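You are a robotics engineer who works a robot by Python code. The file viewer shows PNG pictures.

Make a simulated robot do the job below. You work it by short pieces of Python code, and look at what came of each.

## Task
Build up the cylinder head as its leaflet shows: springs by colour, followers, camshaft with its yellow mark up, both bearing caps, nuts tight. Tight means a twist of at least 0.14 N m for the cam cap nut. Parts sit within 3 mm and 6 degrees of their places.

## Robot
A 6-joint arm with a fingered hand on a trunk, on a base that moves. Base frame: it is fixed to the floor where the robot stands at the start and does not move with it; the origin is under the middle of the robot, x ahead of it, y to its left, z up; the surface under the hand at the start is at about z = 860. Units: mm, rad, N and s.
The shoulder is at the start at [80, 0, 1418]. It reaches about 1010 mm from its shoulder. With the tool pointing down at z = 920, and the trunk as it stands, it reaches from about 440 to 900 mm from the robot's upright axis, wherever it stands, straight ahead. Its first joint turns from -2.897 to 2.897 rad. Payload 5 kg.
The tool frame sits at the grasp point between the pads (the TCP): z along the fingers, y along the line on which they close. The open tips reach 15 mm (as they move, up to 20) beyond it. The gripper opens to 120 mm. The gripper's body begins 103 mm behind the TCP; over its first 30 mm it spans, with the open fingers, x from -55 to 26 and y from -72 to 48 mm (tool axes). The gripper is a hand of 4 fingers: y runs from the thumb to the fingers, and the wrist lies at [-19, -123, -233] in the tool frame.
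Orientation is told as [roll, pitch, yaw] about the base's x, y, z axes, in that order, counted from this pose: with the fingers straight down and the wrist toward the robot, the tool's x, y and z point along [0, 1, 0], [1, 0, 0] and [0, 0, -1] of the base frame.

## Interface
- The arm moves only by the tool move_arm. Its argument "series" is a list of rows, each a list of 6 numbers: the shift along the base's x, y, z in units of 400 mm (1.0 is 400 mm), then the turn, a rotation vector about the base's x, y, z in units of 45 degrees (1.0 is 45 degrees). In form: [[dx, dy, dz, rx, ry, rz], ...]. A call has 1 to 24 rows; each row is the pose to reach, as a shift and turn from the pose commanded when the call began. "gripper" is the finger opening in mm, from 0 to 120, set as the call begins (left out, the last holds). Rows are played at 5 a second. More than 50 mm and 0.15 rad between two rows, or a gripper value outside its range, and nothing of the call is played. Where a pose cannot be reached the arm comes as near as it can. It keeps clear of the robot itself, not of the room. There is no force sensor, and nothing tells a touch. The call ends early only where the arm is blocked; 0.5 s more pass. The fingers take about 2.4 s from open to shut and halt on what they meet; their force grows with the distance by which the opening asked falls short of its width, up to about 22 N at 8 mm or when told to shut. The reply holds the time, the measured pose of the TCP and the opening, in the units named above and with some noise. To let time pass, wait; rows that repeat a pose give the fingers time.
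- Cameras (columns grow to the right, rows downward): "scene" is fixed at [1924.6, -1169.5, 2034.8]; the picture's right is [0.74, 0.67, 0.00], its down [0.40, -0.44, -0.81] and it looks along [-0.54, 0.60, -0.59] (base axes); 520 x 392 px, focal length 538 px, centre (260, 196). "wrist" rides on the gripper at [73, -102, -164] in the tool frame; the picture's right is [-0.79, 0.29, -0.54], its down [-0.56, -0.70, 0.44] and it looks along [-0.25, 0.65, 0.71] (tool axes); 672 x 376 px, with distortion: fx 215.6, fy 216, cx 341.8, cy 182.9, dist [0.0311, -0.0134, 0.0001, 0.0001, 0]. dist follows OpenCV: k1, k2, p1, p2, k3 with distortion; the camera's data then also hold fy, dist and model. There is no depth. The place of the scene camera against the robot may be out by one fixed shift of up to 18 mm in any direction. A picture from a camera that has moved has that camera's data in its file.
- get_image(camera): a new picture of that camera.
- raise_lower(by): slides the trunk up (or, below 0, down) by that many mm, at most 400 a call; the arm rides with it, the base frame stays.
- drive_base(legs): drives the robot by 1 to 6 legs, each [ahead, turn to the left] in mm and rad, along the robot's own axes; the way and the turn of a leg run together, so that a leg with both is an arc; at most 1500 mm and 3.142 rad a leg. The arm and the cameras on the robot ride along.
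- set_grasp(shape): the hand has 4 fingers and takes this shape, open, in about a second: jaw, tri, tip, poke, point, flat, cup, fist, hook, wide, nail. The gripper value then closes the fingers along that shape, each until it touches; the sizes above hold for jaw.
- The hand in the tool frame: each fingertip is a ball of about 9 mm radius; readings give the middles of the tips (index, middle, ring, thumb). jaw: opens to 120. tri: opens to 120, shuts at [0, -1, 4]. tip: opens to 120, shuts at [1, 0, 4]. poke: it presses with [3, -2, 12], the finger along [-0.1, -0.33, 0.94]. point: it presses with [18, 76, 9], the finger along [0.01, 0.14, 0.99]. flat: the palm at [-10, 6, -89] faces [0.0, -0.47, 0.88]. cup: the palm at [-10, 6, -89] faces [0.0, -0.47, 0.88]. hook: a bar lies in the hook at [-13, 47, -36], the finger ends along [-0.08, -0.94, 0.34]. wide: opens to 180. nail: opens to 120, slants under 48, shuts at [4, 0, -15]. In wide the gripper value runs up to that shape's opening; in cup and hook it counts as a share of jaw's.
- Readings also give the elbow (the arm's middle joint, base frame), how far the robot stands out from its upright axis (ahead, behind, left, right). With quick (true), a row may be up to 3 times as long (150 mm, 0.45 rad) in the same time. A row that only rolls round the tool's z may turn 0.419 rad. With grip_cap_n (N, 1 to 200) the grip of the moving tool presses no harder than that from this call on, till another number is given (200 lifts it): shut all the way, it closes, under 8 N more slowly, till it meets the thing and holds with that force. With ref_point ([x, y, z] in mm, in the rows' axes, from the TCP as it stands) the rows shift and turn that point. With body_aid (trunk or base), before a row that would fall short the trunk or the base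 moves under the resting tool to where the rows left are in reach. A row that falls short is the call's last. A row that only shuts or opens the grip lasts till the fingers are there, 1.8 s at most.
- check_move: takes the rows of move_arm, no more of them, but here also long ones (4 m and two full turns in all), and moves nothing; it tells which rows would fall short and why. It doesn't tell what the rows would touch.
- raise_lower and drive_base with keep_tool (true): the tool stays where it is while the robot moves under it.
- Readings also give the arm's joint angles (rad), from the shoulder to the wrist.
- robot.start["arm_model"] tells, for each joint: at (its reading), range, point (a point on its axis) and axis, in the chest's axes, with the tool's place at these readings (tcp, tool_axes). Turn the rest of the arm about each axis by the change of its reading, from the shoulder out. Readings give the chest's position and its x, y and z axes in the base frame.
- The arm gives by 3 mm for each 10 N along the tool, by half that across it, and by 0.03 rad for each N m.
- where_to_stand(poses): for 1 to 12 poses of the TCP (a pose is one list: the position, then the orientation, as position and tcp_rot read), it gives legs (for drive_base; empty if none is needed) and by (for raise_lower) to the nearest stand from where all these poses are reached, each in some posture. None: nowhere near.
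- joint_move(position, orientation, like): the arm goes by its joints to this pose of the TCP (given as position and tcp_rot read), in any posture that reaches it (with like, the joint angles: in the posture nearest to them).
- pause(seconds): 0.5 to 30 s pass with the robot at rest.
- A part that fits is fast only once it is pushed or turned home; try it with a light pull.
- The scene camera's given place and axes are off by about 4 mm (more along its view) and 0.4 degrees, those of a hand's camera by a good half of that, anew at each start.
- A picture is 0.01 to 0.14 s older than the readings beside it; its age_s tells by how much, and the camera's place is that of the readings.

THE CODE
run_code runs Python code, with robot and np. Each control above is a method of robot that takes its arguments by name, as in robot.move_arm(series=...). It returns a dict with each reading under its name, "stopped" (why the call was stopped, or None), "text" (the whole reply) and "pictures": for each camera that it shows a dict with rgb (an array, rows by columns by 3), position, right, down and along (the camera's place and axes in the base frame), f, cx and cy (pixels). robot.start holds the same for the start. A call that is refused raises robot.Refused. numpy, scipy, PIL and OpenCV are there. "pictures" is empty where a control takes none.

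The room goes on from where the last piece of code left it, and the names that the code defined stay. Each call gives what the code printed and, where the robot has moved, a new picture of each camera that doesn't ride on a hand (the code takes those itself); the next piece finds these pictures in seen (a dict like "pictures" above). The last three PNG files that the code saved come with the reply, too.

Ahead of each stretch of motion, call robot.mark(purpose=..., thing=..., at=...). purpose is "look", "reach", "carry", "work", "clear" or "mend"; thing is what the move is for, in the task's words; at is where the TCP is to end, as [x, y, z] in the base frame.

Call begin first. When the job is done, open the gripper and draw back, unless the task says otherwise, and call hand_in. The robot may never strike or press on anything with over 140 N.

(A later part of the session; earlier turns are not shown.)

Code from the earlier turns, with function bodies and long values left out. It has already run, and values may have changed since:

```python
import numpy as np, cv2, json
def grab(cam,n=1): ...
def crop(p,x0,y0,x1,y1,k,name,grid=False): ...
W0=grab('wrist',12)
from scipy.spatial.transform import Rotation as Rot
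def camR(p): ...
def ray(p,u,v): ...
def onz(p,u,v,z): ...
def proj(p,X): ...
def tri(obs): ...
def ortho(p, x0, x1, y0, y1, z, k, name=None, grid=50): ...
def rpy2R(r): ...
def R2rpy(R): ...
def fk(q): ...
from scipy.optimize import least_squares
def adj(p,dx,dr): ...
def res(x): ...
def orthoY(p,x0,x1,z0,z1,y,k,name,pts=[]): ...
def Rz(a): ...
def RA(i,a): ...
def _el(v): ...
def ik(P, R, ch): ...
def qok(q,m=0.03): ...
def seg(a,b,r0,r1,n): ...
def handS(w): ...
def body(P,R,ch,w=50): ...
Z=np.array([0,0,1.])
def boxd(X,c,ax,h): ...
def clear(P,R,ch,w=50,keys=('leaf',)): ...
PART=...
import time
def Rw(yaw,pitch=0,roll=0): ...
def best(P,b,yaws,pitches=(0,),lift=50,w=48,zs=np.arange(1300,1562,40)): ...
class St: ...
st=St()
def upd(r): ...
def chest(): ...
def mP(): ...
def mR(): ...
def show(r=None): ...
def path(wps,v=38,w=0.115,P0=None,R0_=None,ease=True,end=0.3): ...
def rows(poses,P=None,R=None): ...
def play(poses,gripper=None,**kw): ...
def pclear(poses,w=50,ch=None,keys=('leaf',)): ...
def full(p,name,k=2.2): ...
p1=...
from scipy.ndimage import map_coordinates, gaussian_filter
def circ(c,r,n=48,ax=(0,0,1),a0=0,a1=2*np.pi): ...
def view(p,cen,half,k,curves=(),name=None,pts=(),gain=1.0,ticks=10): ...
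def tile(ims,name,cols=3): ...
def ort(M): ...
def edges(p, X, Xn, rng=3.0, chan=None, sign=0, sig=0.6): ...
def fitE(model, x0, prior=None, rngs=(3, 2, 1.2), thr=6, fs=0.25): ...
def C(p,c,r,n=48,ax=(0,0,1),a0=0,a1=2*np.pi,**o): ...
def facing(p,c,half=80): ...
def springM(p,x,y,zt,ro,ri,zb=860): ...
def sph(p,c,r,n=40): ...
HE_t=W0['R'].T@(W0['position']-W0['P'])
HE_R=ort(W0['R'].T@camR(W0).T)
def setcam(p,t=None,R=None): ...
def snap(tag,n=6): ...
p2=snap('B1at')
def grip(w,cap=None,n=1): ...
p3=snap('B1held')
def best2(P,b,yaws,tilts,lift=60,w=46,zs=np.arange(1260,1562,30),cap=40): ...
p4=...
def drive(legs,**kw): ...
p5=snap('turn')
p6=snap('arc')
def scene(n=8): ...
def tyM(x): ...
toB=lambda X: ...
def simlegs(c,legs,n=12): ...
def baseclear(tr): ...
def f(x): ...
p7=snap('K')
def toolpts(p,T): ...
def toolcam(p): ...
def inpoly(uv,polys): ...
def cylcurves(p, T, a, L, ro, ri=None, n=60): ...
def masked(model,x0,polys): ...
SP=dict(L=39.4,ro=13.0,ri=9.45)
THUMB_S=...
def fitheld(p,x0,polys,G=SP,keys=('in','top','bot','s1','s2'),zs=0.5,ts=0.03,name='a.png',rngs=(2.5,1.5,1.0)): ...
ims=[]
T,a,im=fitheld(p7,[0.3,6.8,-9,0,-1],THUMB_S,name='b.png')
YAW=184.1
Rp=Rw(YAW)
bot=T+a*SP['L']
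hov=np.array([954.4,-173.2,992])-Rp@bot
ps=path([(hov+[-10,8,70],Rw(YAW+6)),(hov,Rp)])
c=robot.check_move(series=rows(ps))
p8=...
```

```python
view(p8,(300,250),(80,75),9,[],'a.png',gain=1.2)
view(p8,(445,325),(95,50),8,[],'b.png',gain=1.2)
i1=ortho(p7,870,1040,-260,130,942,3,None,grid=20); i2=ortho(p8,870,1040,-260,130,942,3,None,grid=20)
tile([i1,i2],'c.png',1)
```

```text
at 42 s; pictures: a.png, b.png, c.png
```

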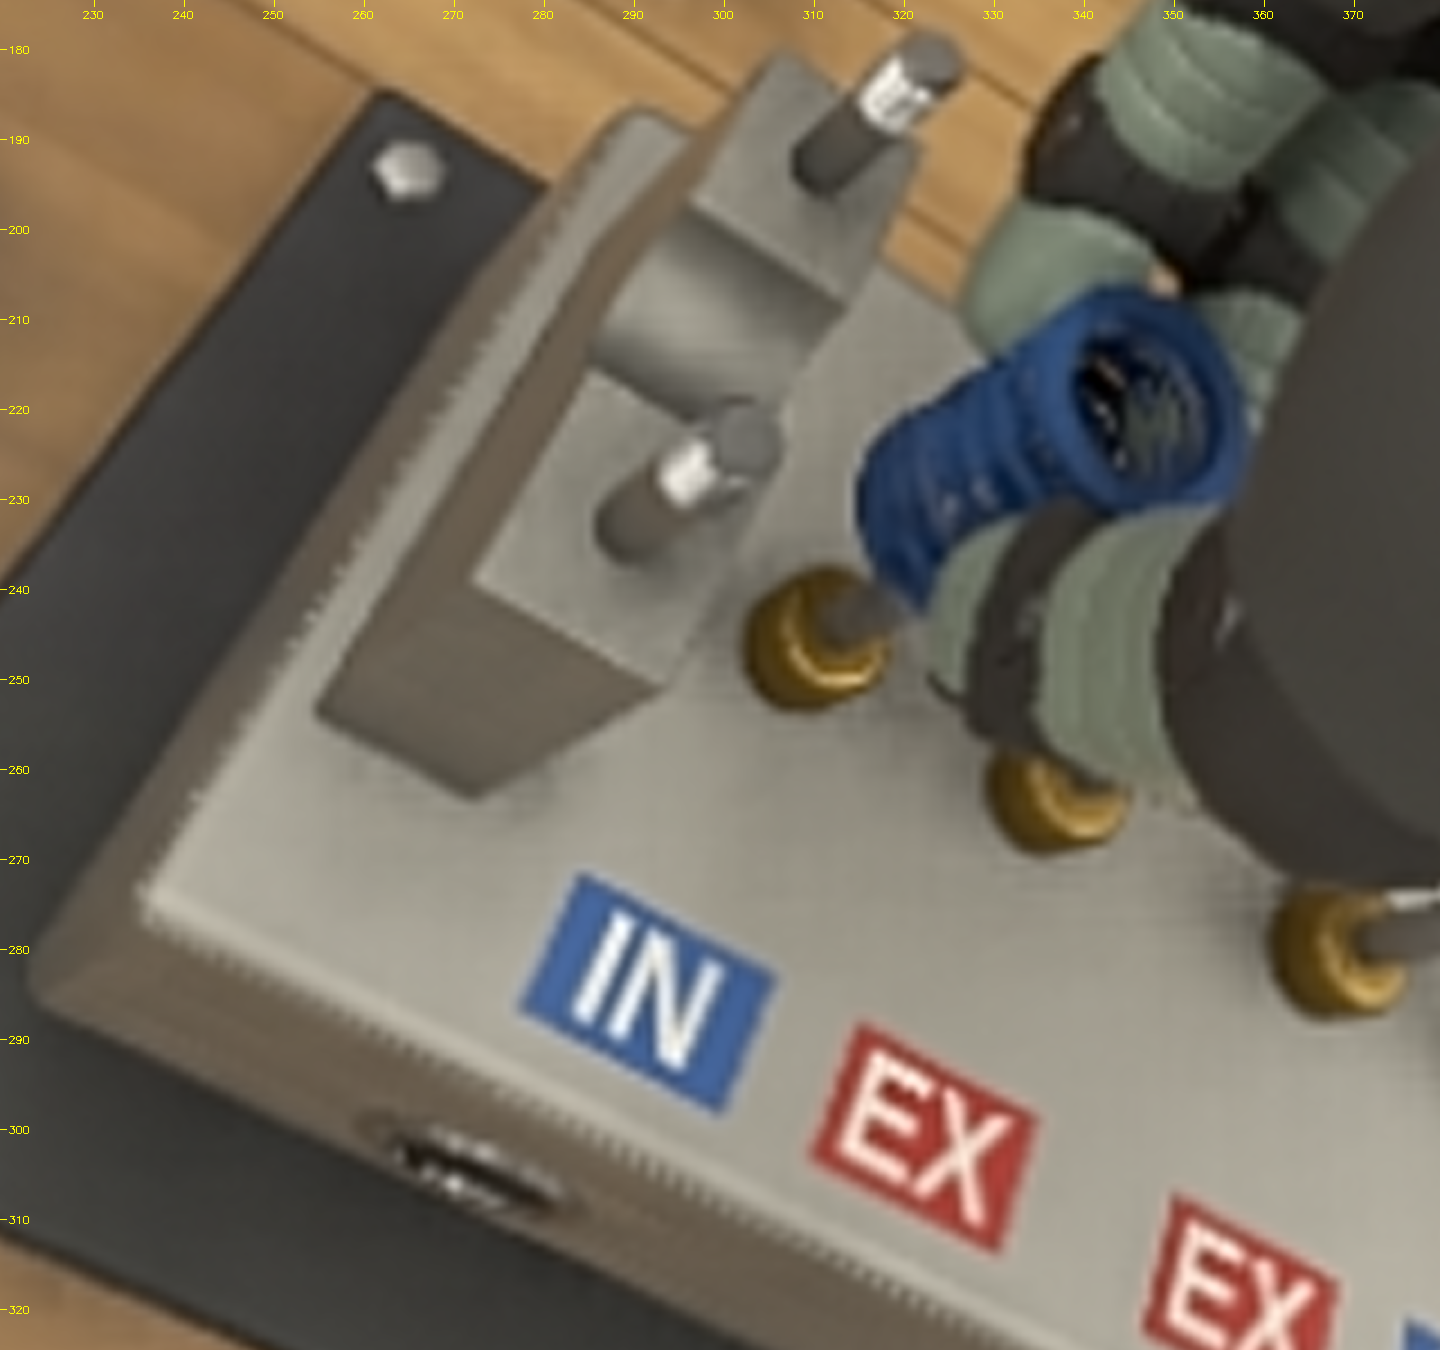

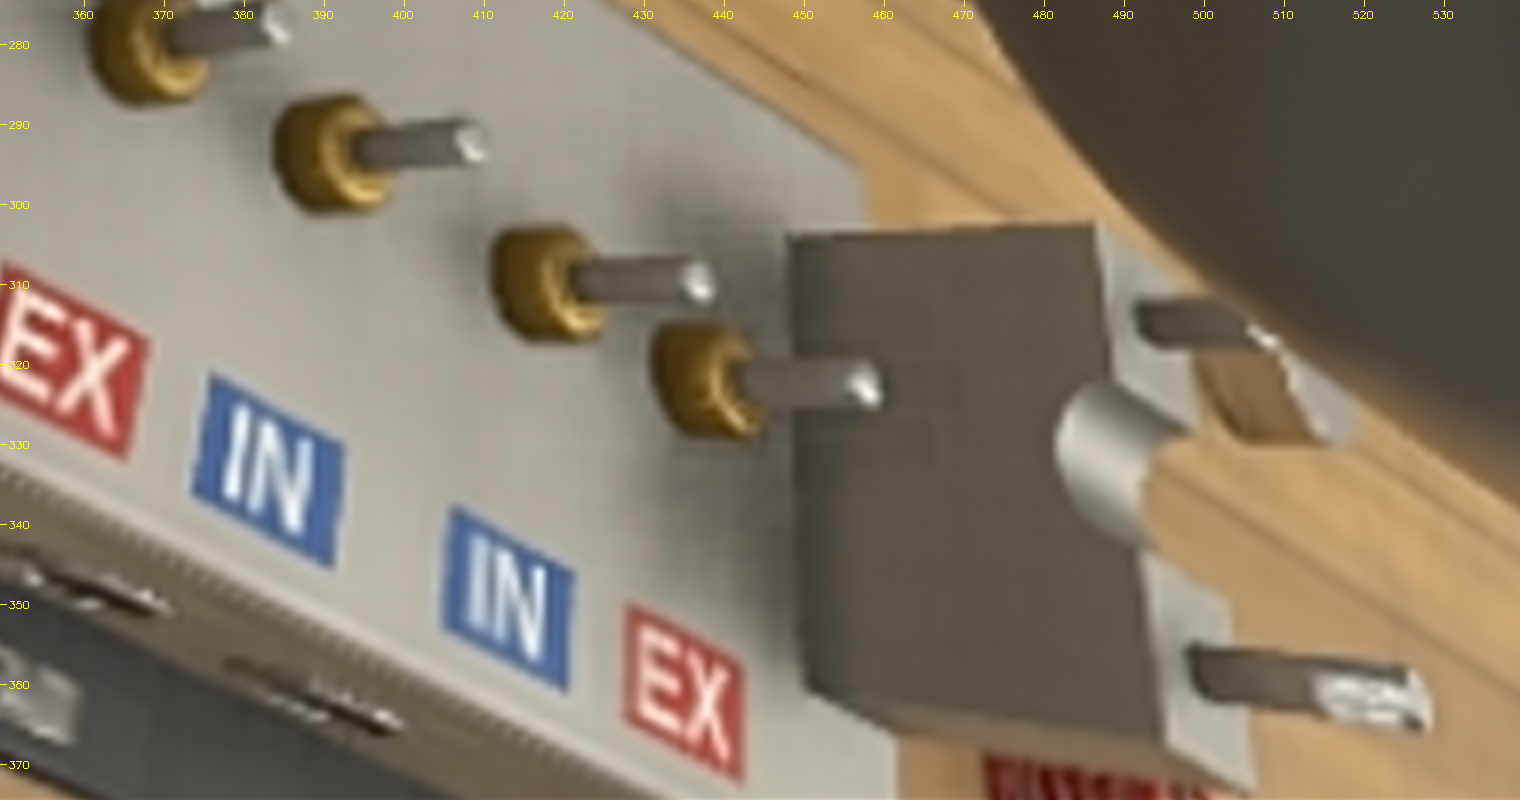

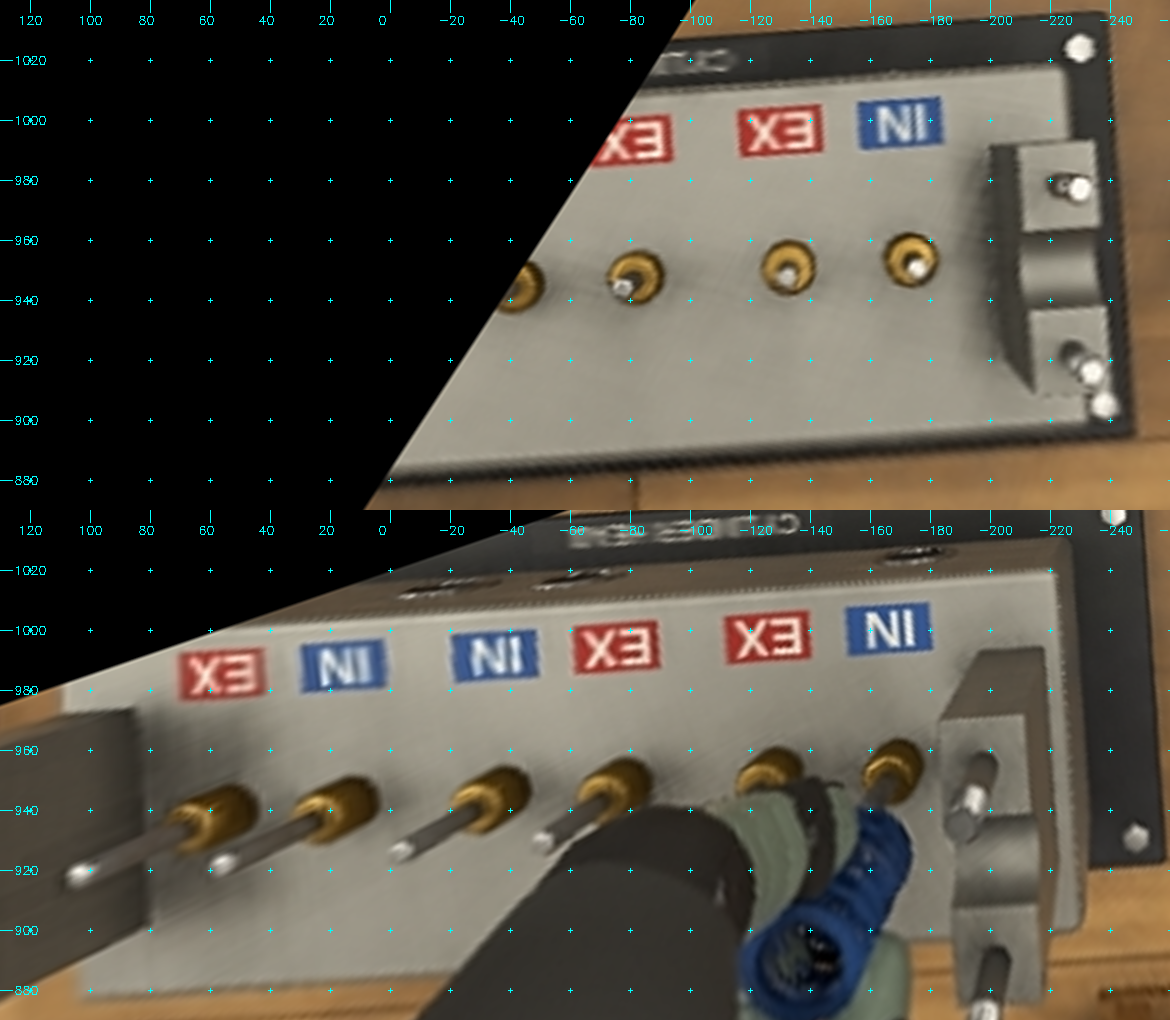

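```python
HANDPOLY=[(296,330),(294,296),(306,268),(318,246),(311,236),(311,224),(324,210),(324,195),(331,180),(340,160),(356,150),(390,122),(420,116),(480,134),(560,150),(620,182),(680,170),(680,380),(556,380),(556,345),(500,310),(470,272),(447,240),(375,282),(366,292),(352,316),(320,330)]
HANDPOLY_S=[(318,250),(311,236),(311,224),(324,210),(324,195),(331,180),(340,168),(356,150),(390,122),(420,116),(480,134),(560,150),(620,182),(680,170),(680,380),(556,380),(556,345),(500,310),(470,272),(447,240),(378,280),(364,278),(345,268),(326,260)]
def Ln(p,a,b,n,**o):
    a=np.array(a,float);b=np.array(b,float);t=np.linspace(0.12,0.88,n)[:,None];X=a+(b-a)*t; return (p,X,X+(b-a)*0.002,o)
SV=[-110,-70,-20,20,70,110]
PAR=dict(hx=947.,hy=-61.,hz=942.,hth=4.1,lb0=37.5,lb1=53.5,lw=14.,rg=8.5,hg=10.,rs=3.,hs=35.,ta0=138.,ta1=162.,tb=38.,ht=60.,sad=11.5,sb=24.,sa=150.,sr=4.,sh=88.,tz=860.,sL=39.5,sro=13.,sri=9.45,fr=16.,fL=22.,s1=110.,s2=70.,s3=20.)
for i,k in enumerate(['ex','ey','ez','erx','ery','erz']): PAR[k]=0.
def HEof(g): return HE0_t+[g['ex'],g['ey'],g['ez']], Rot.from_rotvec(np.radians([g['erx'],g['ery'],g['erz']])).as_matrix()@HE0_R
HE0_t=HE_t.copy();HE0_R=HE_R.copy()
def camof(p,g,i):
    t,R=HEof(g); d=np.array([g.get(f'p{i}_{k}',0.) for k in range(6)])
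    Rp=Rot.from_rotvec(np.radians(d[3:])).as_matrix()@p['R']; P=p['P']+d[:3]
    s=p.get('stand')
    if s and f'{s}_0' in g:
        c=np.array([950,-60,0.]); D=Rz(np.radians(g[f'{s}_2'])); P=D@(P-c)+c+[g[f'{s}_0'],g[f'{s}_1'],g[f'{s}_3']]; Rp=D@Rp
    if 'sm' not in p: p['sm']=gaussian_filter(p['f32'],(0.6,0.6,0))
    q={k:p[k] for k in ('rgb','f32','sm','f','fy','cx','cy','dist')}; q['position']=P+Rp@t; q['right'],q['down'],q['along']=(Rp@R).T; return q
def HF(g):
    th=np.radians(g['hth']); o=np.array([g['hx'],g['hy'],g['hz']]); u=np.array([np.cos(th),np.sin(th),0]); v=np.array([-np.sin(th),np.cos(th),0])
    return lambda a,b,z=0.: o+a*v+b*u+z*Z
def svs(g): return [-g['s1'],-g['s2'],-g['s3'],g['s3'],g['s2'],g['s1']]
def feat(q,g,name):
    H=HF(g); k=name[0]
    if k=='L':
        s=svs(g)[int(name[1])-1]; c=[H(s-g['lw'],g['lb0']),H(s+g['lw'],g['lb0']),H(s+g['lw'],g['lb1']),H(s-g['lw'],g['lb1'])]
        ch=(lambda im:im[...,2]-im[...,0]) if name[1] in '145' else (lambda im:im[...,0]-im[...,1])
        return [Ln(q,c[i],c[(i+1)%4],6 if i%2==0 else 4,chan=ch) for i in range(4)]
    if k=='G':
        s=svs(g)[int(name[1])-1]; cv=cylcurves(q,H(s,0,g['hg']-1.5),[0,0,-1],g['hg']-1.5,g['rg'],n=24); return [(q,*cv['bot'],{})]
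    if k=='V':
        s=svs(g)[int(name[1])-1]; cv=cylcurves(q,H(s,0,g['hs']),[0,0,-1],g['hs']-g['hg']-6,g['rs'],n=16); return [(q,*cv[j],{}) for j in ('s1','s2','top')]
    if k=='T':
        sg=-1 if name[1]=='-' else 1; out=[]
        for sb in (-1,1):
            c=[H(sg*g['ta0'],sb*g['sad'],g['ht']),H(sg*g['ta0'],sb*g['tb'],g['ht']),H(sg*g['ta1'],sb*g['tb'],g['ht']),H(sg*g['ta1'],sb*g['sad'],g['ht'])]
            out+=[Ln(q,c[i],c[(i+1)%4],5) for i in range(4)]
        return out
    if k=='S':
        sg=-1 if name[1]=='-' else 1; sb=-1 if name[2]=='-' else 1
        cv=cylcurves(q,H(sg*g['sa'],sb*g['sb'],g['sh']),[0,0,-1],g['sh']-g['ht'],g['sr'],n=20); return [(q,*cv[j],{}) for j in ('s1','s2','top','bot')]
    if k in 'BR':
        cv=cylcurves(q,[g[name+'x'],g[name+'y'],g['tz']+g['sL']],[0,0,-1],g['sL'],g['sro'],g['sri'],n=28); return [(q,*cv[j],{}) for j in ('in','top','bot')]
    if k=='F':
        cv=cylcurves(q,[g[name+'x'],g[name+'y'],g['tz']+g['fL']],[0,0,-1],g['fL'],g['fr'],n=28); return [(q,*cv[j],{}) for j in ('top','bot','s1','s2')]
def BA(G,obs,free,pri,rngs=(3,2,1.2),thr=5,verbose=True):
    # obs: list of (picture, feature names, mask polygons)
    G=dict(G); x=np.array([G[k] for k in free])
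    def gg(x): g=dict(G); g.update(zip(free,x)); return g
    def curves(g,i):
        p,names,_=obs[i]; q=camof(p,g,p['id']); return q,[c for n in names for c in feat(q,g,n)]
    for rng in rngs:
        g=gg(x); E=[]
        for i,(p,names,polys) in enumerate(obs):
            q,cs=curves(g,i); ee=[edges(q,X,Xn,rng,**o) for _,X,Xn,o in cs]; e,n,w=[np.concatenate([a[j] for a in ee]) for j in range(3)]
            m=(w>thr)&~inpoly(e,polys); E.append((e[m],n[m],m))
        def ri(g,i):
            q,cs=curves(g,i); e,n,m=E[i]; return ((proj(q,np.concatenate([c[1] for c in cs])[m])-e)*n).sum(1)
        pk=[k for k in free if k in pri]; pj=[free.index(k) for k in pk]; pm=np.array([pri[k][0] for k in pk]); psg=np.array([pri[k][1] for k in pk])
        for it in range(3):
            g=gg(x); A=np.zeros((len(x),len(x)));b=np.zeros(len(x)); allr=[]
            for i in range(len(obs)):
                r=ri(g,i); allr.append(r); J=np.zeros((len(r),len(x))); pid=obs[i][0]['id']
                for j,k in enumerate(free):
                    if k[0]=='p' and not k.startswith(f'p{pid}_'): continue
                    if k[0] in 'BRF' and k[:-1] not in obs[i][1]: continue
                    g2=dict(g); g2[k]+=1e-3; J[:,j]=(ri(g2,i)-r)/1e-3
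                fs=0.3*max(1,rng/1.3); w=1/(1+(r/fs)**2)/0.6**2
                A+=J.T@(J*w[:,None]); b+=J.T@(w*r)
            A[pj,pj]+=1/psg**2; b[pj]+=(x[pj]-pm)/psg**2; A+=np.eye(len(x))*1e-4
            x=x-np.linalg.solve(A,b)
    g=gg(x); sd=np.sqrt(np.diag(np.linalg.inv(A)))
    if verbose: print('res',[(obs[i][0]['tag'],len(r),round(float(np.median(np.abs(r))),2)) for i,r in enumerate(allr)])
    return g,dict(zip(free,sd))
for i,p in enumerate(st.pics): p['id']=i
p1['id']=1
print([(p['id'],p['tag']) for p in st.pics])
for k in PART:
    if k[0] in 'BRF': PAR[k+'x'],PAR[k+'y']=PART[k][:2]
# starting values from the closest views
def ini(k,p,uv,z): X=onz(p,*uv,z); PAR[k+'x'],PAR[k+'y']=X[:2]; print(k,X)
ini('B2',p8,(129.5,112),899.5); ini('F5',p8,(193.3,198),882); ini('F6',p8,(106,287),882); ini('F3',p8,(339.5,115.5),882)
def overlay(p,g,names,cen,half,k,name=None,gain=1.2):
    q=camof(p,g,p['id']); return view(q,cen,half,k,[np.concatenate([c[1] for c in feat(q,g,n)]) for n in names],name,gain=gain,ticks=20)
HN=['L1','L2','L3','L4','L5','L6','G1','G2','G3','G4','G5','G6','V3','V4','V5','V6','T-','S--','S-+','T+','S++']
overlay(p8,PAR,HN+['B2','F5','F6'],(305,235),(235,140),3.5,'a.png');
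```

```text
[(0, 'start'), (1, 'B1hover'), (2, 'B1at'), (3, 'B1held'), (4, 'B1up'), (5, 'turn'), (6, 'arc'), (7, 'K'), (8, 'v1hover')]
B2 [ 921.95 -430.18  899.5 ]
F5 [ 959.36 -313.8   882.  ]
F6 [1067.92 -305.71  882.  ]
F3 [ 610.4  -234.29  882.  ]
at 42 s; pictures: a.png
```

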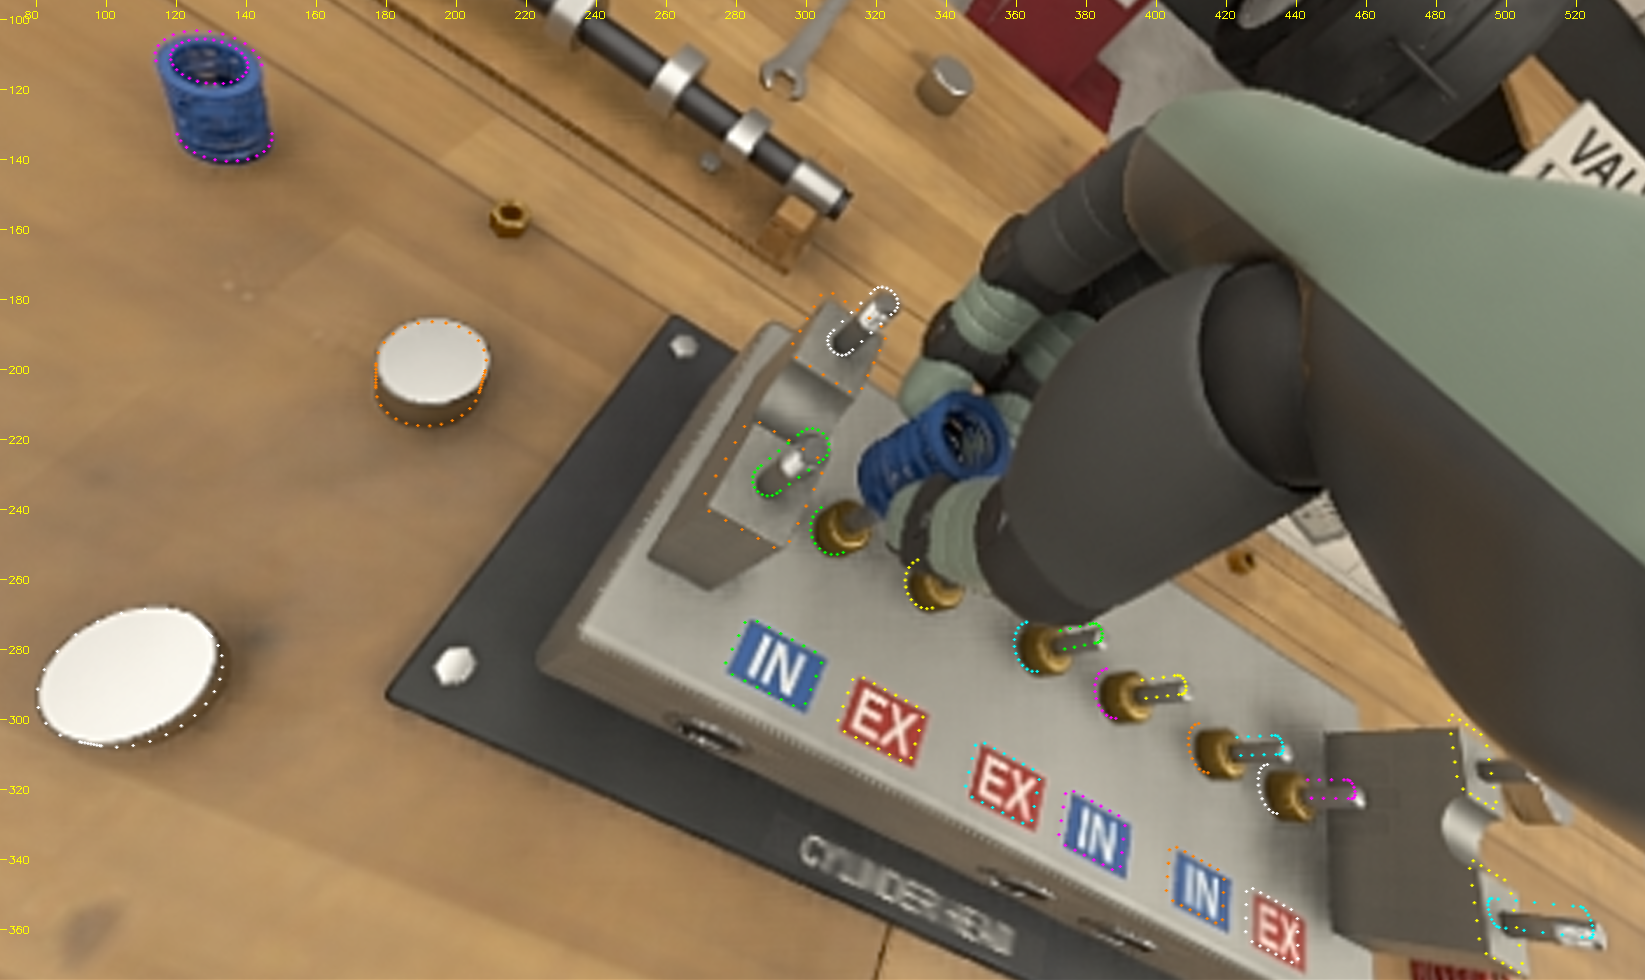

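```python
PT={'stem1':[(7,208.3,279.3),(6,455.6,328.7)],'stem2':[(7,217.3,307.8),(6,462.3,350.2)],
'stem3':[(7,229.5,346),(8,384.5,277.3)],
'studA':[(7,179.5,251),(6,464.5,310.8),(8,302.6,223)],'studB':[(7,223.7,236.2),(6,476,307.8),(8,322.8,181.3)],
'bolt':[(7,137,263.3),(6,394.5,297.6),(8,199.5,284.8)],'boltB':[(7,230,232),(6,427.2,293),(8,265,193.3)],
'F5':[(7,182.6,209.8),(6,410.6,270),(8,193.3,198)],'F6':[(7,97.3,231),(8,106,287)],'B2':[(7,192.3,150.3),(8,129.5,112),(0,416.3,270.3)],
'stud++':[(0,296.5,135.5),(8,526.5,362.3),(4,270.5,122.5)],'stem6':[(0,299.3,164.5),(8,457.8,322.7)],'stem5':[(0,313.3,173),(8,437,309.5)],'stem4':[(0,330.3,184),(8,408.7,292.3)],
'N3':[(0,228.8,222),(8,424.5,254.3),(4,200.3,221.8)],'c1a':[(0,397.1,363.1),(4,390.3,356),(7,295,157.5),(8,260,74.5)],'c1b':[(0,411.3,363.1),(4,405.7,354),(7,285.5,145.3),(8,234,59.7)],
'F1':[(0,281.7,321.7),(4,264.8,324.5),(1,362.3,295.5)],'B1':[(0,244.7,300.8),(1,315.5,238.7),(2,345.7,225)],'R1':[(0,214,351.5),(1,262.5,307.5),(4,186.3,364)],'c2b':[(0,435.1,260.1),(7,123,112.3)]}
nm=list(PT); EK=['ex','ey','ez','erx','ery','erz']
X0=np.array([tri([(st.pics[i],u,v) for i,u,v in PT[k]])[0] for k in nm])
def res(x):
    g=dict(PAR); g.update(zip(EK,x[:6])); cams={i:camof(st.pics[i],g,i) for i in range(9)}; X=x[6:].reshape(-1,3)
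    return np.r_[np.concatenate([proj(cams[i],X[j])[0]-[u,v] for j,k in enumerate(nm) for i,u,v in PT[k]])/0.6,x[:3]/3,x[3:6]/0.4]
o=least_squares(res,np.r_[np.zeros(6),X0.ravel()],loss='soft_l1'); print(o.x[:6],o.cost)
r=(o.fun[:-6]*0.6).reshape(-1,2); j=0
for k,X in zip(nm,o.x[6:].reshape(-1,3)):
    print(k,X,[(i,r[j+m].round(1).tolist()) for m,(i,_,_) in enumerate(PT[k])]); j+=len(PT[k])
```

```text
[ 1.88  0.38  0.08  0.62 -0.08 -0.11] 18.0709055697725
stem1 [ 958.31 -171.94  976.66] [(7, [-0.0, -0.2]), (6, [-0.0, 0.3])]
stem2 [ 955.86 -131.89  978.2 ] [(7, [-0.0, -0.0]), (6, [-0.0, 0.1])]
stem3 [952.58 -82.03 979.51] [(7, [-0.0, 0.1]), (8, [-0.0, -0.1])]
studA [ 984.72 -210.09 1030.87] [(7, [0.2, 0.3]), (6, [1.1, -0.2]), (8, [-0.3, 0.1])]
studB [ 936.79 -213.54 1029.51] [(7, [0.1, 0.0]), (6, [0.2, 0.0]), (8, [-0.1, 0.0])]
bolt [1033.65 -243.39  867.38] [(7, [-0.3, 0.2]), (6, [-0.1, 0.1]), (8, [0.0, -0.4])]
boltB [ 893.84 -253.06  868.63] [(7, [0.0, -0.2]), (6, [0.0, -0.0]), (8, [0.0, 0.1])]
F5 [ 962.2  -315.17  880.15] [(7, [-0.2, -0.2]), (6, [-0.1, -0.2]), (8, [0.2, 0.0])]
F6 [1071.18 -309.47  870.47] [(7, [-0.0, 0.0]), (8, [-0.0, -0.0])]
B2 [ 927.19 -428.9   901.82] [(7, [-0.2, 0.2]), (8, [0.0, -0.0]), (0, [0.2, 0.2])]
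stud++ [ 963.65   91.03 1031.38] [(0, [-0.0, -0.7]), (8, [-0.3, -0.3]), (4, [0.1, -1.7])]
stem6 [943.07  48.47 978.83] [(0, [-0.0, -0.1]), (8, [-0.0, -0.0])]
stem5 [945.31   9.32 978.36] [(0, [0.0, 0.5]), (8, [0.1, 0.1])]
stem4 [948.84 -40.46 977.66] [(0, [0.0, 0.2]), (8, [0.1, 0.1])]
N3 [787.83  99.37 866.28] [(0, [-0.2, 0.8]), (8, [0.5, 1.4]), (4, [0.4, 0.2])]
c1a [ 691.22 -407.8   878.6 ] [(0, [-0.5, -0.1]), (4, [0.7, 0.2]), (7, [-0.3, 0.0]), (8, [0.1, -0.0])]
c1b [ 705.37 -455.12  877.42] [(0, [-0.7, -0.4]), (4, [-0.1, 0.3]), (7, [-1.1, -1.6]), (8, [0.4, -0.3])]
F1 [666.95 -96.41 881.54] [(0, [0.1, 0.1]), (4, [0.4, 0.6]), (1, [-0.2, -0.5])]
B1 [669.85  -7.94 900.11] [(0, [-0.2, -0.0]), (1, [0.1, -0.4]), (2, [-0.0, 0.3])]
R1 [593.2   -5.37 896.32] [(0, [0.2, -0.1]), (1, [-0.2, -0.3]), (4, [0.4, 1.0])]
c2b [1017.73 -531.47  884.18] [(0, [-0.3, -0.1]), (7, [0.1, -0.2])]
at 42 s; pictures: none, as the robot has not moved
```

```python
PAR.update(zip(EK,o.x[:6])); PAR.update(hx=950.7,hy=-61.3,hz=942.5,hth=4.0,tb=37.,ta0=139.,ta1=161.,sr=3.5,rg=8.2,fL=21.,sh=87.)
def ini(k,p,uv,z): X=onz(camof(p,PAR,p['id']),*uv,z); PAR[k+'x'],PAR[k+'y']=X[:2]; return X
print(ini('B2',p8,(129.5,112),899.5),ini('F5',p8,(193.3,198),881),ini('F6',p8,(106,287),881),ini('F3',p8,(339.5,115.5),881),ini('B1',p2,(345.7,225),899.5),ini('R1',p1,(262.5,307.5),899.5),ini('F1',p4,(264.8,324.5),881),ini('F2',W0,(86.25,134.5),881),ini('B3',W0,(125,76),899.5),ini('R3',W0,(204,127),899.5))
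OB=[(W0,['L4','L5','L6','L3','G4','G5','G6','G3','B1','F1','F2','B3','R3'],[HANDPOLY]),
(p1,['B1','R1'],[[(314,250),(380,250),(380,300),(314,300)]]),(p2,['B1'],[[(322,248),(380,248),(380,300),(314,300)]]),
(p4,['L4','L5','L6','L3','G4','G5','G6','G3','F1','F2','B3','R3'],[HANDPOLY_S]),
(p6,['L1','L2','G1','G2','V1','V2','F5'],[HANDPOLY_S]),
(p7,['L1','L2','L3','G1','G2','G3','T-','S--','S-+','F5','F6','B2'],[HANDPOLY_S]),
(p8,HN+['B2','F5','F6','F3'],[HANDPOLY_S])]
def freeof(OB,dims):
    fr=list(dims); pri={}
    for p,names,_ in OB:
        for k in range(6):
            kk=f"p{p['id']}_{k}"; PAR.setdefault(kk,0.); fr.append(kk); pri[kk]=(0,0.4 if k<3 else 0.06)
        for n in names:
            if n[0] in 'BRF' and n+'x' not in fr: fr+=[n+'x',n+'y']
    for k in EK[:3]: pri[k]=(0,3)
    for k in EK[3:]: pri[k]=(0,0.5)
    return fr,pri
DIMS=['hx','hy','hz','hth','lb0','lb1','lw','rg','rs','hs','ta0','ta1','tb','ht','sad','sb','sa','sr','sh','tz','sL','sro','sri','fr','fL','s1','s2','s3']
fr,pri=freeof(OB,DIMS+EK); t=time.time()
G1,sd=BA(PAR,OB,fr,pri,rngs=(2.5,1.6,1.2)); print(time.time()-t)
print({k:(round(float(G1[k]),2),round(float(sd[k]),2)) for k in fr if k[0]!='p'})
for p,_,_ in OB: print(p['tag'],np.array([G1[f"p{p['id']}_{k}"] for k in range(6)]))
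overlay(p8,G1,HN+['B2','F5','F6'],(305,235),(235,140),3.5,'a.png');
```

```text
[ 926.11 -430.43  899.5 ] [ 962.61 -315.19  881.  ] [1071.03 -307.15  881.  ] [ 619.15 -236.5   881.  ] [670.57  -7.99 899.5 ] [592.61  -4.98 899.5 ] [667.67 -95.36 881.  ] [797.03 385.86 881.  ] [935.6  439.95 899.5 ] [937.84 269.22 899.5 ]
res [('start', 321, 0.13), ('B1hover', 112, 0.11), ('B1at', 50, 0.12), ('B1up', 302, 0.11), ('arc', 129, 0.18), ('K', 310, 0.16), ('v1hover', 559, 0.15)]
15.068507432937622
{'hx': (952.69, 0.38), 'hy': (-61.24, 0.32), 'hz': (944.19, 3.06), 'hth': (3.93, 0.09), 'lb0': (36.6, 0.14), 'lb1': (52.92, 0.15), 'lw': (14.1, 0.1), 'rg': (8.69, 0.09), 'rs': (3.26, 0.14), 'hs': (34.85, 0.36), 'ta0': (138.74, 0.34), 'ta1': (160.4, 0.37), 'tb': (35.9, 0.18), 'ht': (59.32, 0.24), 'sad': (11.32, 0.15), 'sb': (23.94, 0.12), 'sa': (149.44, 0.34), 'sr': (3.56, 0.08), 'sh': (87.23, 0.37), 'tz': (857.44, 3.09), 'sL': (40.48, 0.33), 'sro': (12.94, 0.09), 'sri': (9.45, 0.06), 'fr': (15.98, 0.08), 'fL': (27.18, 0.52), 's1': (109.64, 0.26), 's2': (69.85, 0.21), 's3': (19.92, 0.15), 'ex': (0.51, 0.54), 'ey': (-2.6, 0.76), 'ez': (0.08, 2.99), 'erx': (0.34, 0.07), 'ery': (0.12, 0.06), 'erz': (-0.07, 0.08), 'B1x': (669.36, 0.45), 'B1y': (-9.65, 0.4), 'F1x': (665.98, 0.4), 'F1y': (-94.92, 0.5), 'F2x': (796.01, 0.9), 'F2y': (384.74, 0.92), 'B3x': (936.92, 1.06), 'B3y': (443.03, 1.14), 'R3x': (940.18, 0.85), 'R3y': (270.01, 0.79), 'R1x': (591.09, 0.54), 'R1y': (-6.4, 0.48), 'F5x': (963.65, 0.61), 'F5y': (-313.61, 0.48), 'F6x': (1071.35, 0.67), 'F6y': (-305.22, 0.54), 'B2x': (926.86, 0.72), 'B2y': (-430.22, 0.72), 'F3x': (614.54, 1.45), 'F3y': (-230.01, 0.7)}
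start [ 0.05 -0.05 -0.17 -0.02  0.01  0.02]
B1hover [ 0.13 -0.03  0.01 -0.   -0.01 -0.  ]
B1at [-0.32  0.25 -0.19  0.    0.   -0.  ]
B1up [-0.   -0.31  0.07 -0.02 -0.01 -0.04]
arc [-0.09 -0.06  0.06 -0.    0.02  0.02]
K [ 0.62 -0.03  0.21 -0.04 -0.09  0.02]
v1hover [-0.4   0.24 -0.    0.02  0.03 -0.02]
at 42 s; pictures: a.png
```

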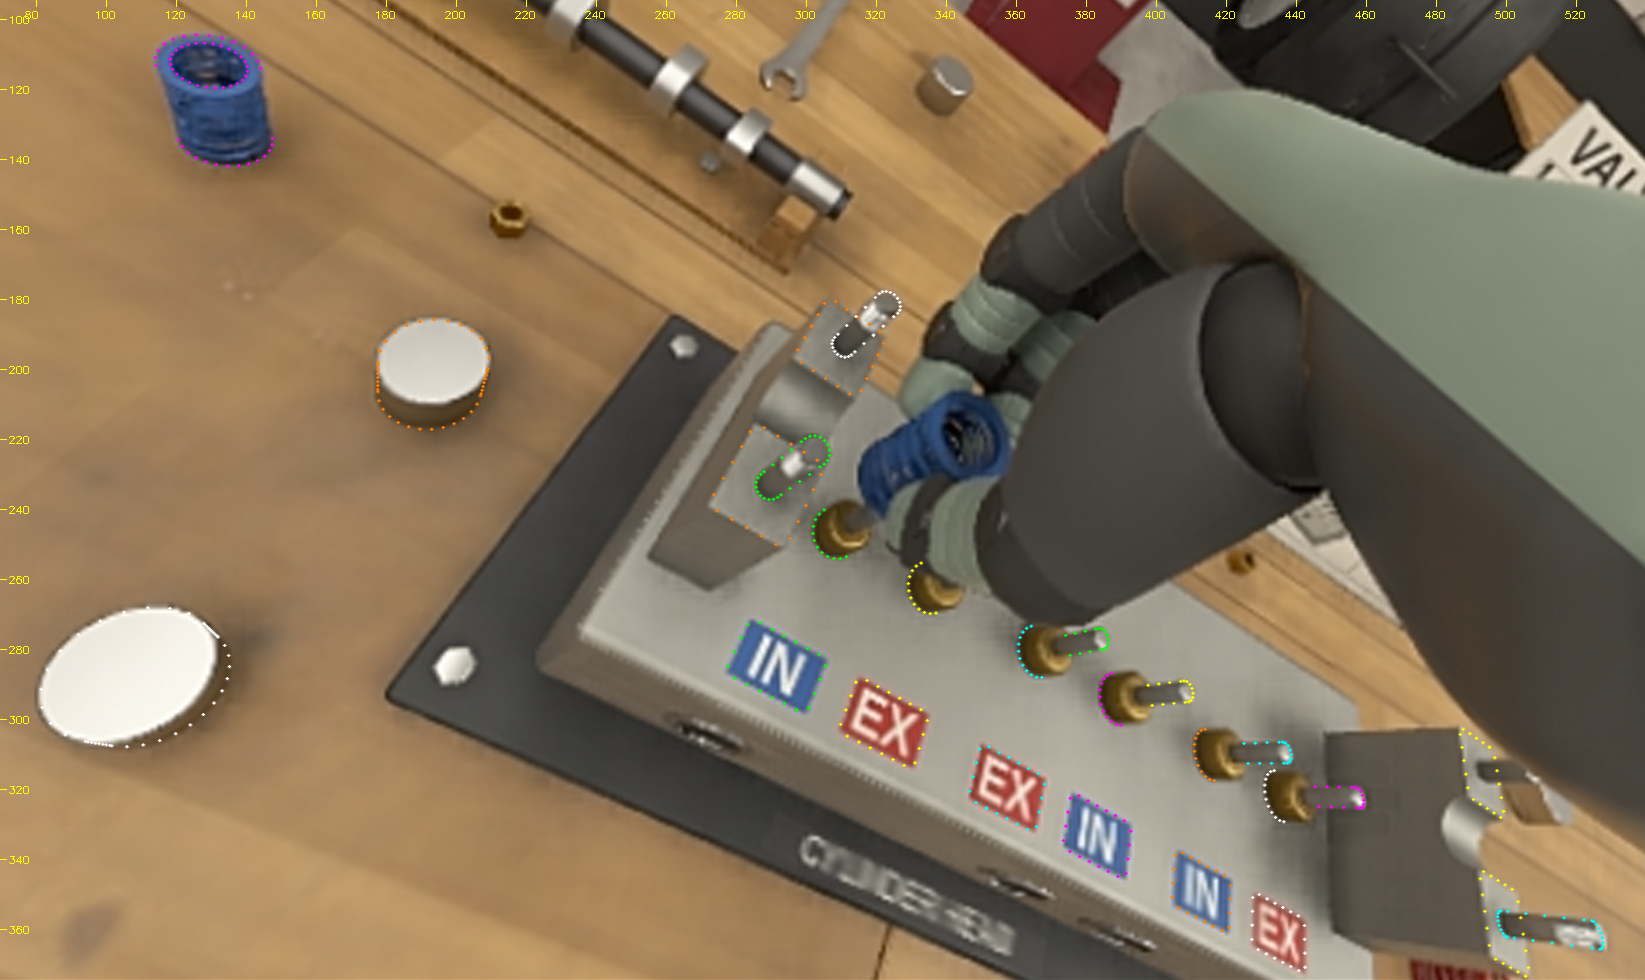

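```python
PAR.update(G1); PAR.update(s1=110,s2=70,s3=20,sa=150,sb=24,tz=860,hz=946.3,ez=-2.2,fL=24.5,sL=40,fr=16.)
DIMS=['hx','hy','hz','hth','lb0','lb1','lw','rg','rs','hs','ta0','ta1','tb','ht','sad','sr','sh','sL','sro','sri','fL']
for k,p,uv in [('F5',p8,(193.3,198)),('F6',p8,(106,287)),('F3',p8,(339.5,115.5))]: ini(k,p,uv,884.5)
fr,pri=freeof(OB,DIMS+EK)
G1,sd=BA(PAR,OB,fr,pri,rngs=(2.0,1.4,1.0))
print({k:(round(float(G1[k]),2),round(float(sd[k]),2)) for k in fr if k[0]!='p'})
for p,_,_ in OB: print(p['tag'],np.array([G1[f"p{p['id']}_{k}"] for k in range(6)]))
PAR.update(G1); HE_t,HE_R=HEof(PAR)
for p in st.pics: setcam(p)
i1=overlay(p8,G1,['F5'],(193,202),30,10); i2=overlay(p8,G1,['F6'],(106,287),36,8); i3=overlay(p8,G1,['G1','S-+','T-'],(300,235),30,10)
T,a,i4=fitheld(p8,[0.8,5.5,-11,0,-1],THUMB_S,name=None,zs=3)
tile([i1,i2,i3,i4],'a.png',2)
x,e,n=fitE(lambda x:springM(p2,*x),[669,-9,900,13,9.5]); print(x,e,p2['R'].T@(x[:3]-p2['P']))
```

```text
res [('start', 310, 0.11), ('B1hover', 112, 0.1), ('B1at', 49, 0.1), ('B1up', 292, 0.11), ('arc', 125, 0.19), ('K', 302, 0.17), ('v1hover', 553, 0.15)]
{'hx': (952.84, 0.35), 'hy': (-61.04, 0.28), 'hz': (946.25, 0.66), 'hth': (3.96, 0.09), 'lb0': (36.68, 0.12), 'lb1': (53.04, 0.12), 'lw': (14.14, 0.1), 'rg': (8.71, 0.09), 'rs': (3.3, 0.14), 'hs': (34.92, 0.35), 'ta0': (139.05, 0.18), 'ta1': (160.76, 0.18), 'tb': (35.99, 0.17), 'ht': (59.49, 0.21), 'sad': (11.35, 0.15), 'sr': (3.6, 0.08), 'sh': (87.7, 0.37), 'sL': (40.45, 0.32), 'sro': (12.96, 0.08), 'sri': (9.46, 0.06), 'fL': (27.21, 0.41), 'ex': (0.71, 0.49), 'ey': (-3.14, 0.63), 'ez': (-2.53, 0.65), 'erx': (0.32, 0.07), 'ery': (0.13, 0.06), 'erz': (-0.11, 0.08), 'B1x': (669.0, 0.4), 'B1y': (-9.42, 0.36), 'F1x': (665.68, 0.36), 'F1y': (-94.62, 0.46), 'F2x': (795.48, 0.85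), 'F2y': (385.2, 0.71), 'B3x': (936.42, 1.03), 'B3y': (443.67, 0.91), 'R3x': (939.83, 0.84), 'R3y': (270.57, 0.59), 'R1x': (590.67, 0.44), 'R1y': (-6.23, 0.46), 'F5x': (964.12, 0.52), 'F5y': (-313.84, 0.4), 'F6x': (1071.81, 0.52), 'F6y': (-305.23, 0.48), 'B2x': (927.36, 0.65), 'B2y': (-430.58, 0.59), 'F3x': (614.65, 1.37), 'F3y': (-230.45, 0.64)}
start [ 0.01 -0.07 -0.19 -0.03  0.02  0.03]
B1hover [ 0.15 -0.    0.03 -0.   -0.01 -0.  ]
B1at [-0.28  0.3  -0.19  0.    0.   -0.  ]
B1up [-0.06 -0.35  0.09 -0.03 -0.   -0.03]
arc [-0.02 -0.08 -0.01 -0.01  0.    0.01]
K [ 0.52 -0.04  0.3  -0.05 -0.08  0.03]
v1hover [-0.32  0.24  0.02  0.04  0.03 -0.03]
held top [  1.31   2.17 -15.85] bottom [ 3.97 -1.61 23.28] tilt deg [ 3.86 -5.5 ] res 0.162 89
[669.81  -9.98 899.88  13.06   9.46] 0.10918916768655418 [ 0.68 -2.68 -9.89]
at 42 s; pictures: a.png
```

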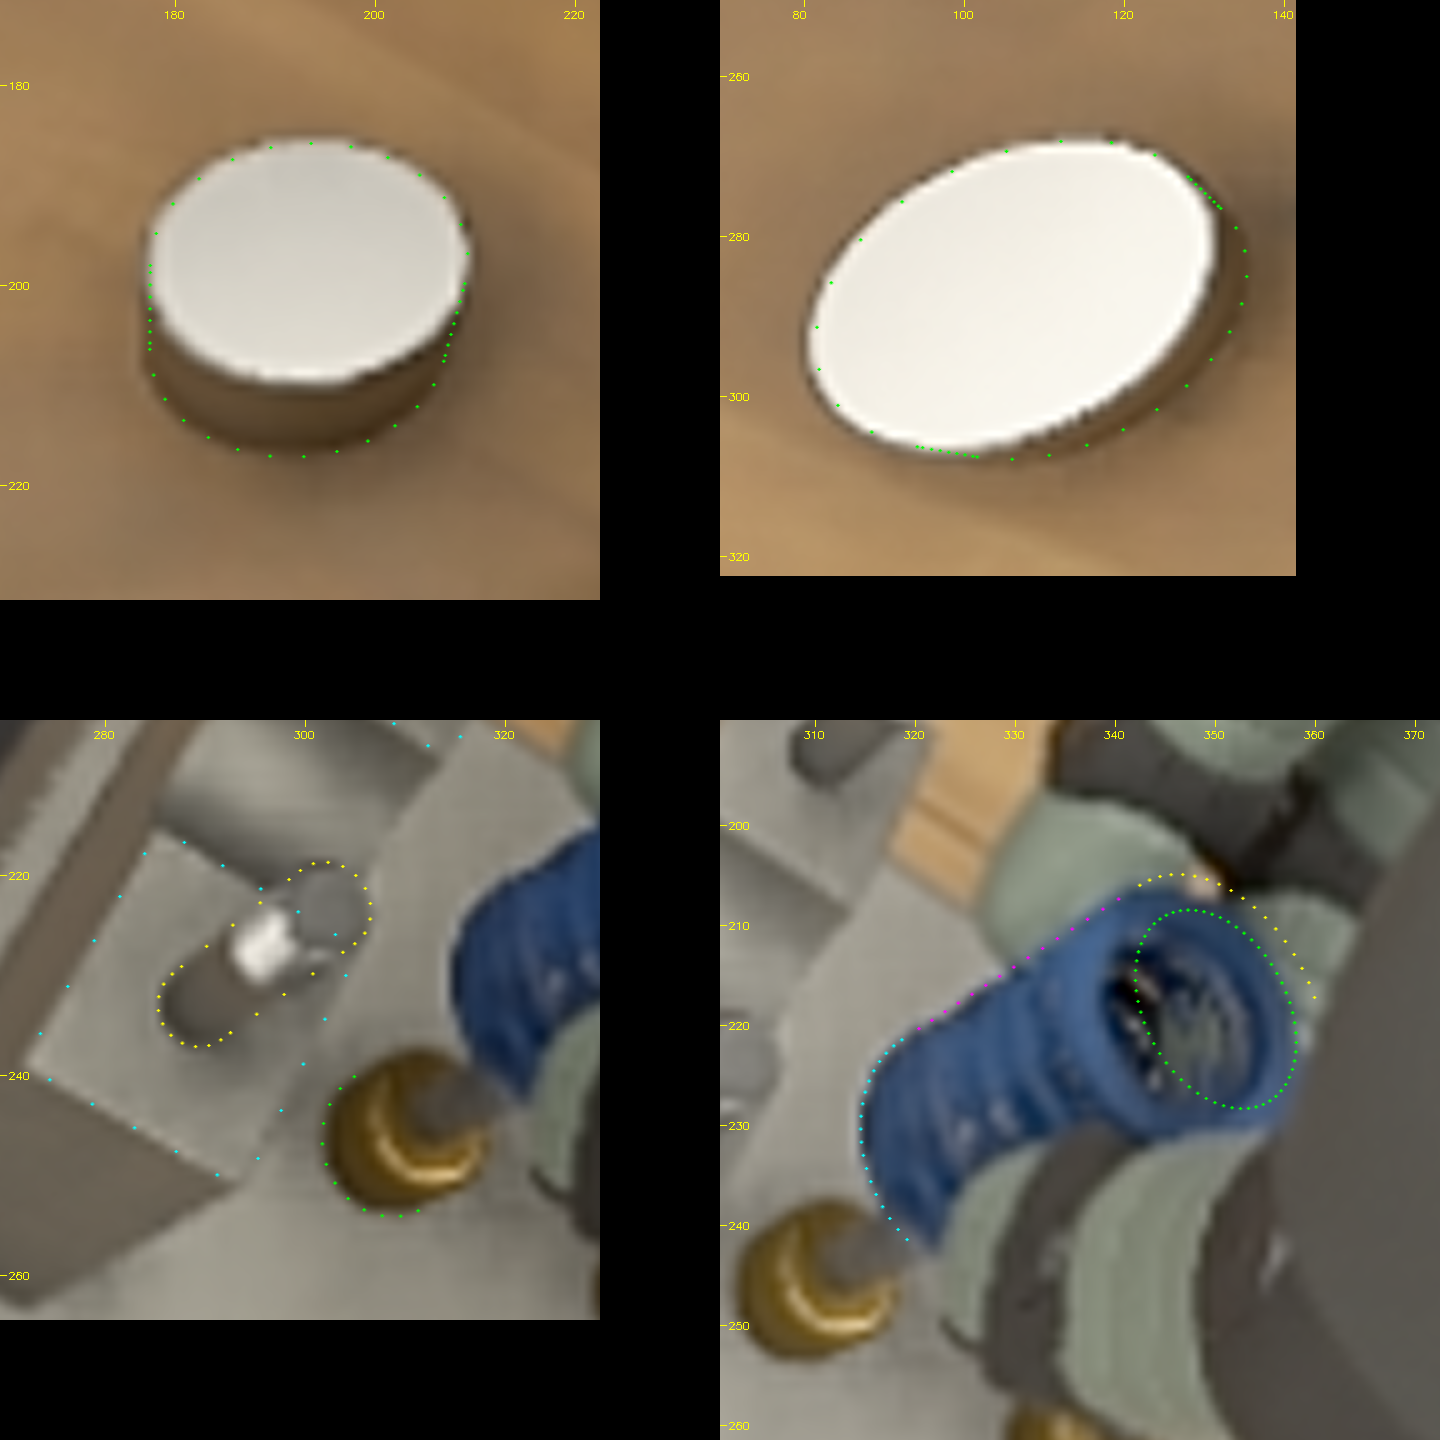

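```python
SP=dict(L=40.,ro=13.0,ri=9.47)
def gmag(p):
    if 'gm' not in p:
        s=gaussian_filter(p['f32'],(0.7,0.7,0)); p['gm']=(np.gradient(s,axis=1),np.gradient(s,axis=0))
    return p['gm']
def escore(p,q,cs,polys=None):
    gx,gy=gmag(p); X=np.concatenate([c[0] for c in cs]);Xn=np.concatenate([c[1] for c in cs]); uv=proj(q,X); t=proj(q,Xn)-uv; t/=np.linalg.norm(t,axis=1,keepdims=True)
    m=uv.astype(np.float32)[None]; a=cv2.remap(gx,m[...,0],m[...,1],cv2.INTER_LINEAR)[0]; b=cv2.remap(gy,m[...,0],m[...,1],cv2.INTER_LINEAR)[0]
    return np.minimum(np.linalg.norm(a*t[:,1:]-b*t[:,:1],axis=1),25)
def held(p,x0,polys,G=SP,keys=('in','top','bot','s1','s2'),zs=0.5,name='a.png',span=4,ax0=None):
    q=toolcam(p); x0=np.array(x0,float); best=(-1,None)
    cv=cylcurves(q,x0[:3],[x0[3]/40,x0[4]/40,1],G['L'],G['ro'],G.get('ri')); m=~inpoly(proj(q,np.concatenate([cv[k][0] for k in keys])),polys)
    for dx in np.arange(-span,span+.1,1):
        for dy in np.arange(-span,span+.1,1):
            x=x0+[dx,dy,0,0,0]; cv=cylcurves(q,x[:3],[x[3]/40,x[4]/40,1],G['L'],G['ro'],G.get('ri')); s=escore(p,q,[cv[k] for k in keys])[m].mean()
            if s>best[0]: best=(s,x)
    return fitheld(p,best[1],polys,G,keys,zs,name=name,rngs=(1.8,1.3,1.0))
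T,a,im=held(p8,[1,4,-9.4,0,-1],THUMB_S)
T2,a2,im=held(p8,[1,4,-9.4,0,-1],THUMB_S,zs=5,name=None)
def headfix(p,names,polys,rngs=(2.5,1.5,1.0),zs=0.4):
    # head pose as seen from this one picture, in the frame of the arm readings
    g=dict(PAR)
    for k in range(6): g[f"p{p['id']}_{k}"]=0.
    g,sd=BA(g,[(p,names,polys)],['hx','hy','hz','hth'],{'hz':(PAR['hz'],zs),'hth':(PAR['hth'],0.15)},rngs=rngs)
    print('head',[round(float(g[k]),2) for k in ('hx','hy','hz','hth')]); return g
g=headfix(p8,['L1','L2','L3','G1','G2','G3','G4','V3','V4','T-','S--','S-+'],[HANDPOLY_S])
tv=HF(g)(-110,0,0); print('valve',tv,'spring bottom now',p8['P']+p8['R']@(T+a*40),'alt',p8['P']+p8['R']@(T2+a2*40))
```

```text
held top [ 0.9   3.84 -9.5 ] bottom [ 1.5   2.84 30.49] tilt deg [ 0.86 -1.44] res 0.098 108
held top [ 0.97  3.72 -9.69] bottom [ 1.56  2.72 30.29] tilt deg [ 0.84 -1.44] res 0.098 108
res [('v1hover', 214, 0.11)]
head [953.0, -61.22, 945.99, 4.0]
valve [ 960.68 -170.95  945.99] spring bottom now [ 957.32 -174.73  991.22] alt [ 957.44 -174.78  991.41]
at 42 s; pictures: a.png
```

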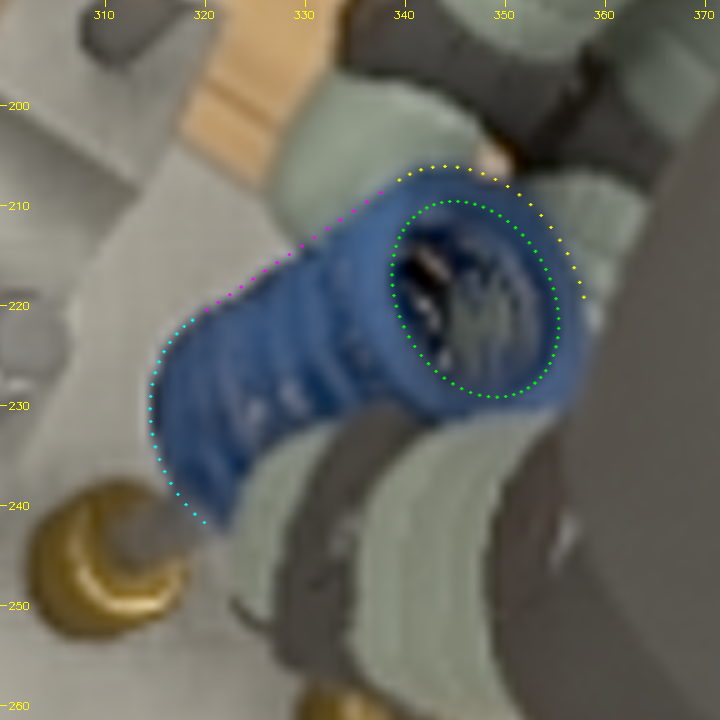

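```python
def alignR(R,a,target=(0,0,-1)):
    v=R@a; t=np.array(target,float); c=np.cross(v,t); s=np.linalg.norm(c)
    return Rot.from_rotvec(c/max(s,1e-12)*np.arctan2(s,v@t)).as_matrix()@R
def cmdfor(P,R):
    # command that should give the measured pose P,R, with the present tracking offset
    dP=st.P-mP(); dR=st.R@mR().T; return np.array(P,float)+dP, dR@R
def objpose(X,R,b): return cmdfor(np.array(X,float)-R@b,R)
b=T+a*40; Rg=alignR(mR(),a)
ps=path([objpose(tv+[-0.7,-0.8,38],Rg,b),objpose(tv+[0,0,26],Rg,b),objpose(tv+[0,0,13],Rg,b)],v=12); print(len(ps))
play(ps); show(); print('bottom',mP()+mR()@b-tv)
p9=snap('v1low'); T,a,im=held(p9,[*T,a[0]*40,a[1]*40],THUMB_S,span=1); g=headfix(p9,['L1','L2','L3','G3','G4','V4','T-','S--','S-+'],[HANDPOLY_S]); tv=HF(g)(-110,0,0); b=T+a*40; print('bottom',mP()+mR()@b-tv)
```

```text
5
t 43.6 stop None pos [964.1, -169.6, 989.5] rot [  -0.86   -1.38 -176.01] w 15.0 err [-0.58 -0.88 -0.84] [-0.06  0.04 -0.13] chest [1411.9   346.6    -2.34 1417.6 ]
  tips [[11.0, 15.8, 4.5], [-11.8, 14.8, 4.3], [-33.0, -5.4, -78.2], [-0.3, -17.5, 3.3]] q [-0.216, 0.428, 0.0, 1.733, -0.543, -1.714, 0.744]
bottom [-0.07  0.06 13.09]
snap v1low rawcam in tool [  72.37 -103.26 -164.53] [-0.26 -0.16  0.05]
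held top [ 1.01  3.68 -9.73] bottom [ 1.4   2.64 30.25] tilt deg [ 0.55 -1.49] res 0.093 114
Traceback (most recent call last):
  File "code40", line 12, in <module>
    p9=snap('v1low'); T,a,im=held(p9,[*T,a[0]*40,a[1]*40],THUMB_S,span=1); g=headfix(p9,['L1','L2','L3','G3','G4','V4','T-','S--','S-+'],[HANDPOLY_S]); tv=HF(g)(-110,0,0); b=T+a*40; print('bottom',mP()+mR()@b-tv)
                                                                             ~~~~~~~^^^^^^^^^^^^^^^^^^^^^^^^^^^^^^^^^^^^^^^^^^^^^^^^^^^^^^^^^^^^^^^^^^
  File "code39", line 24, in headfix
    for k in range(6): g[f"p{p['id']}_{k}"]=0.
                             ~^^^^^^
KeyError: 'id'
at 44 s; pictures: scene, a.png
```

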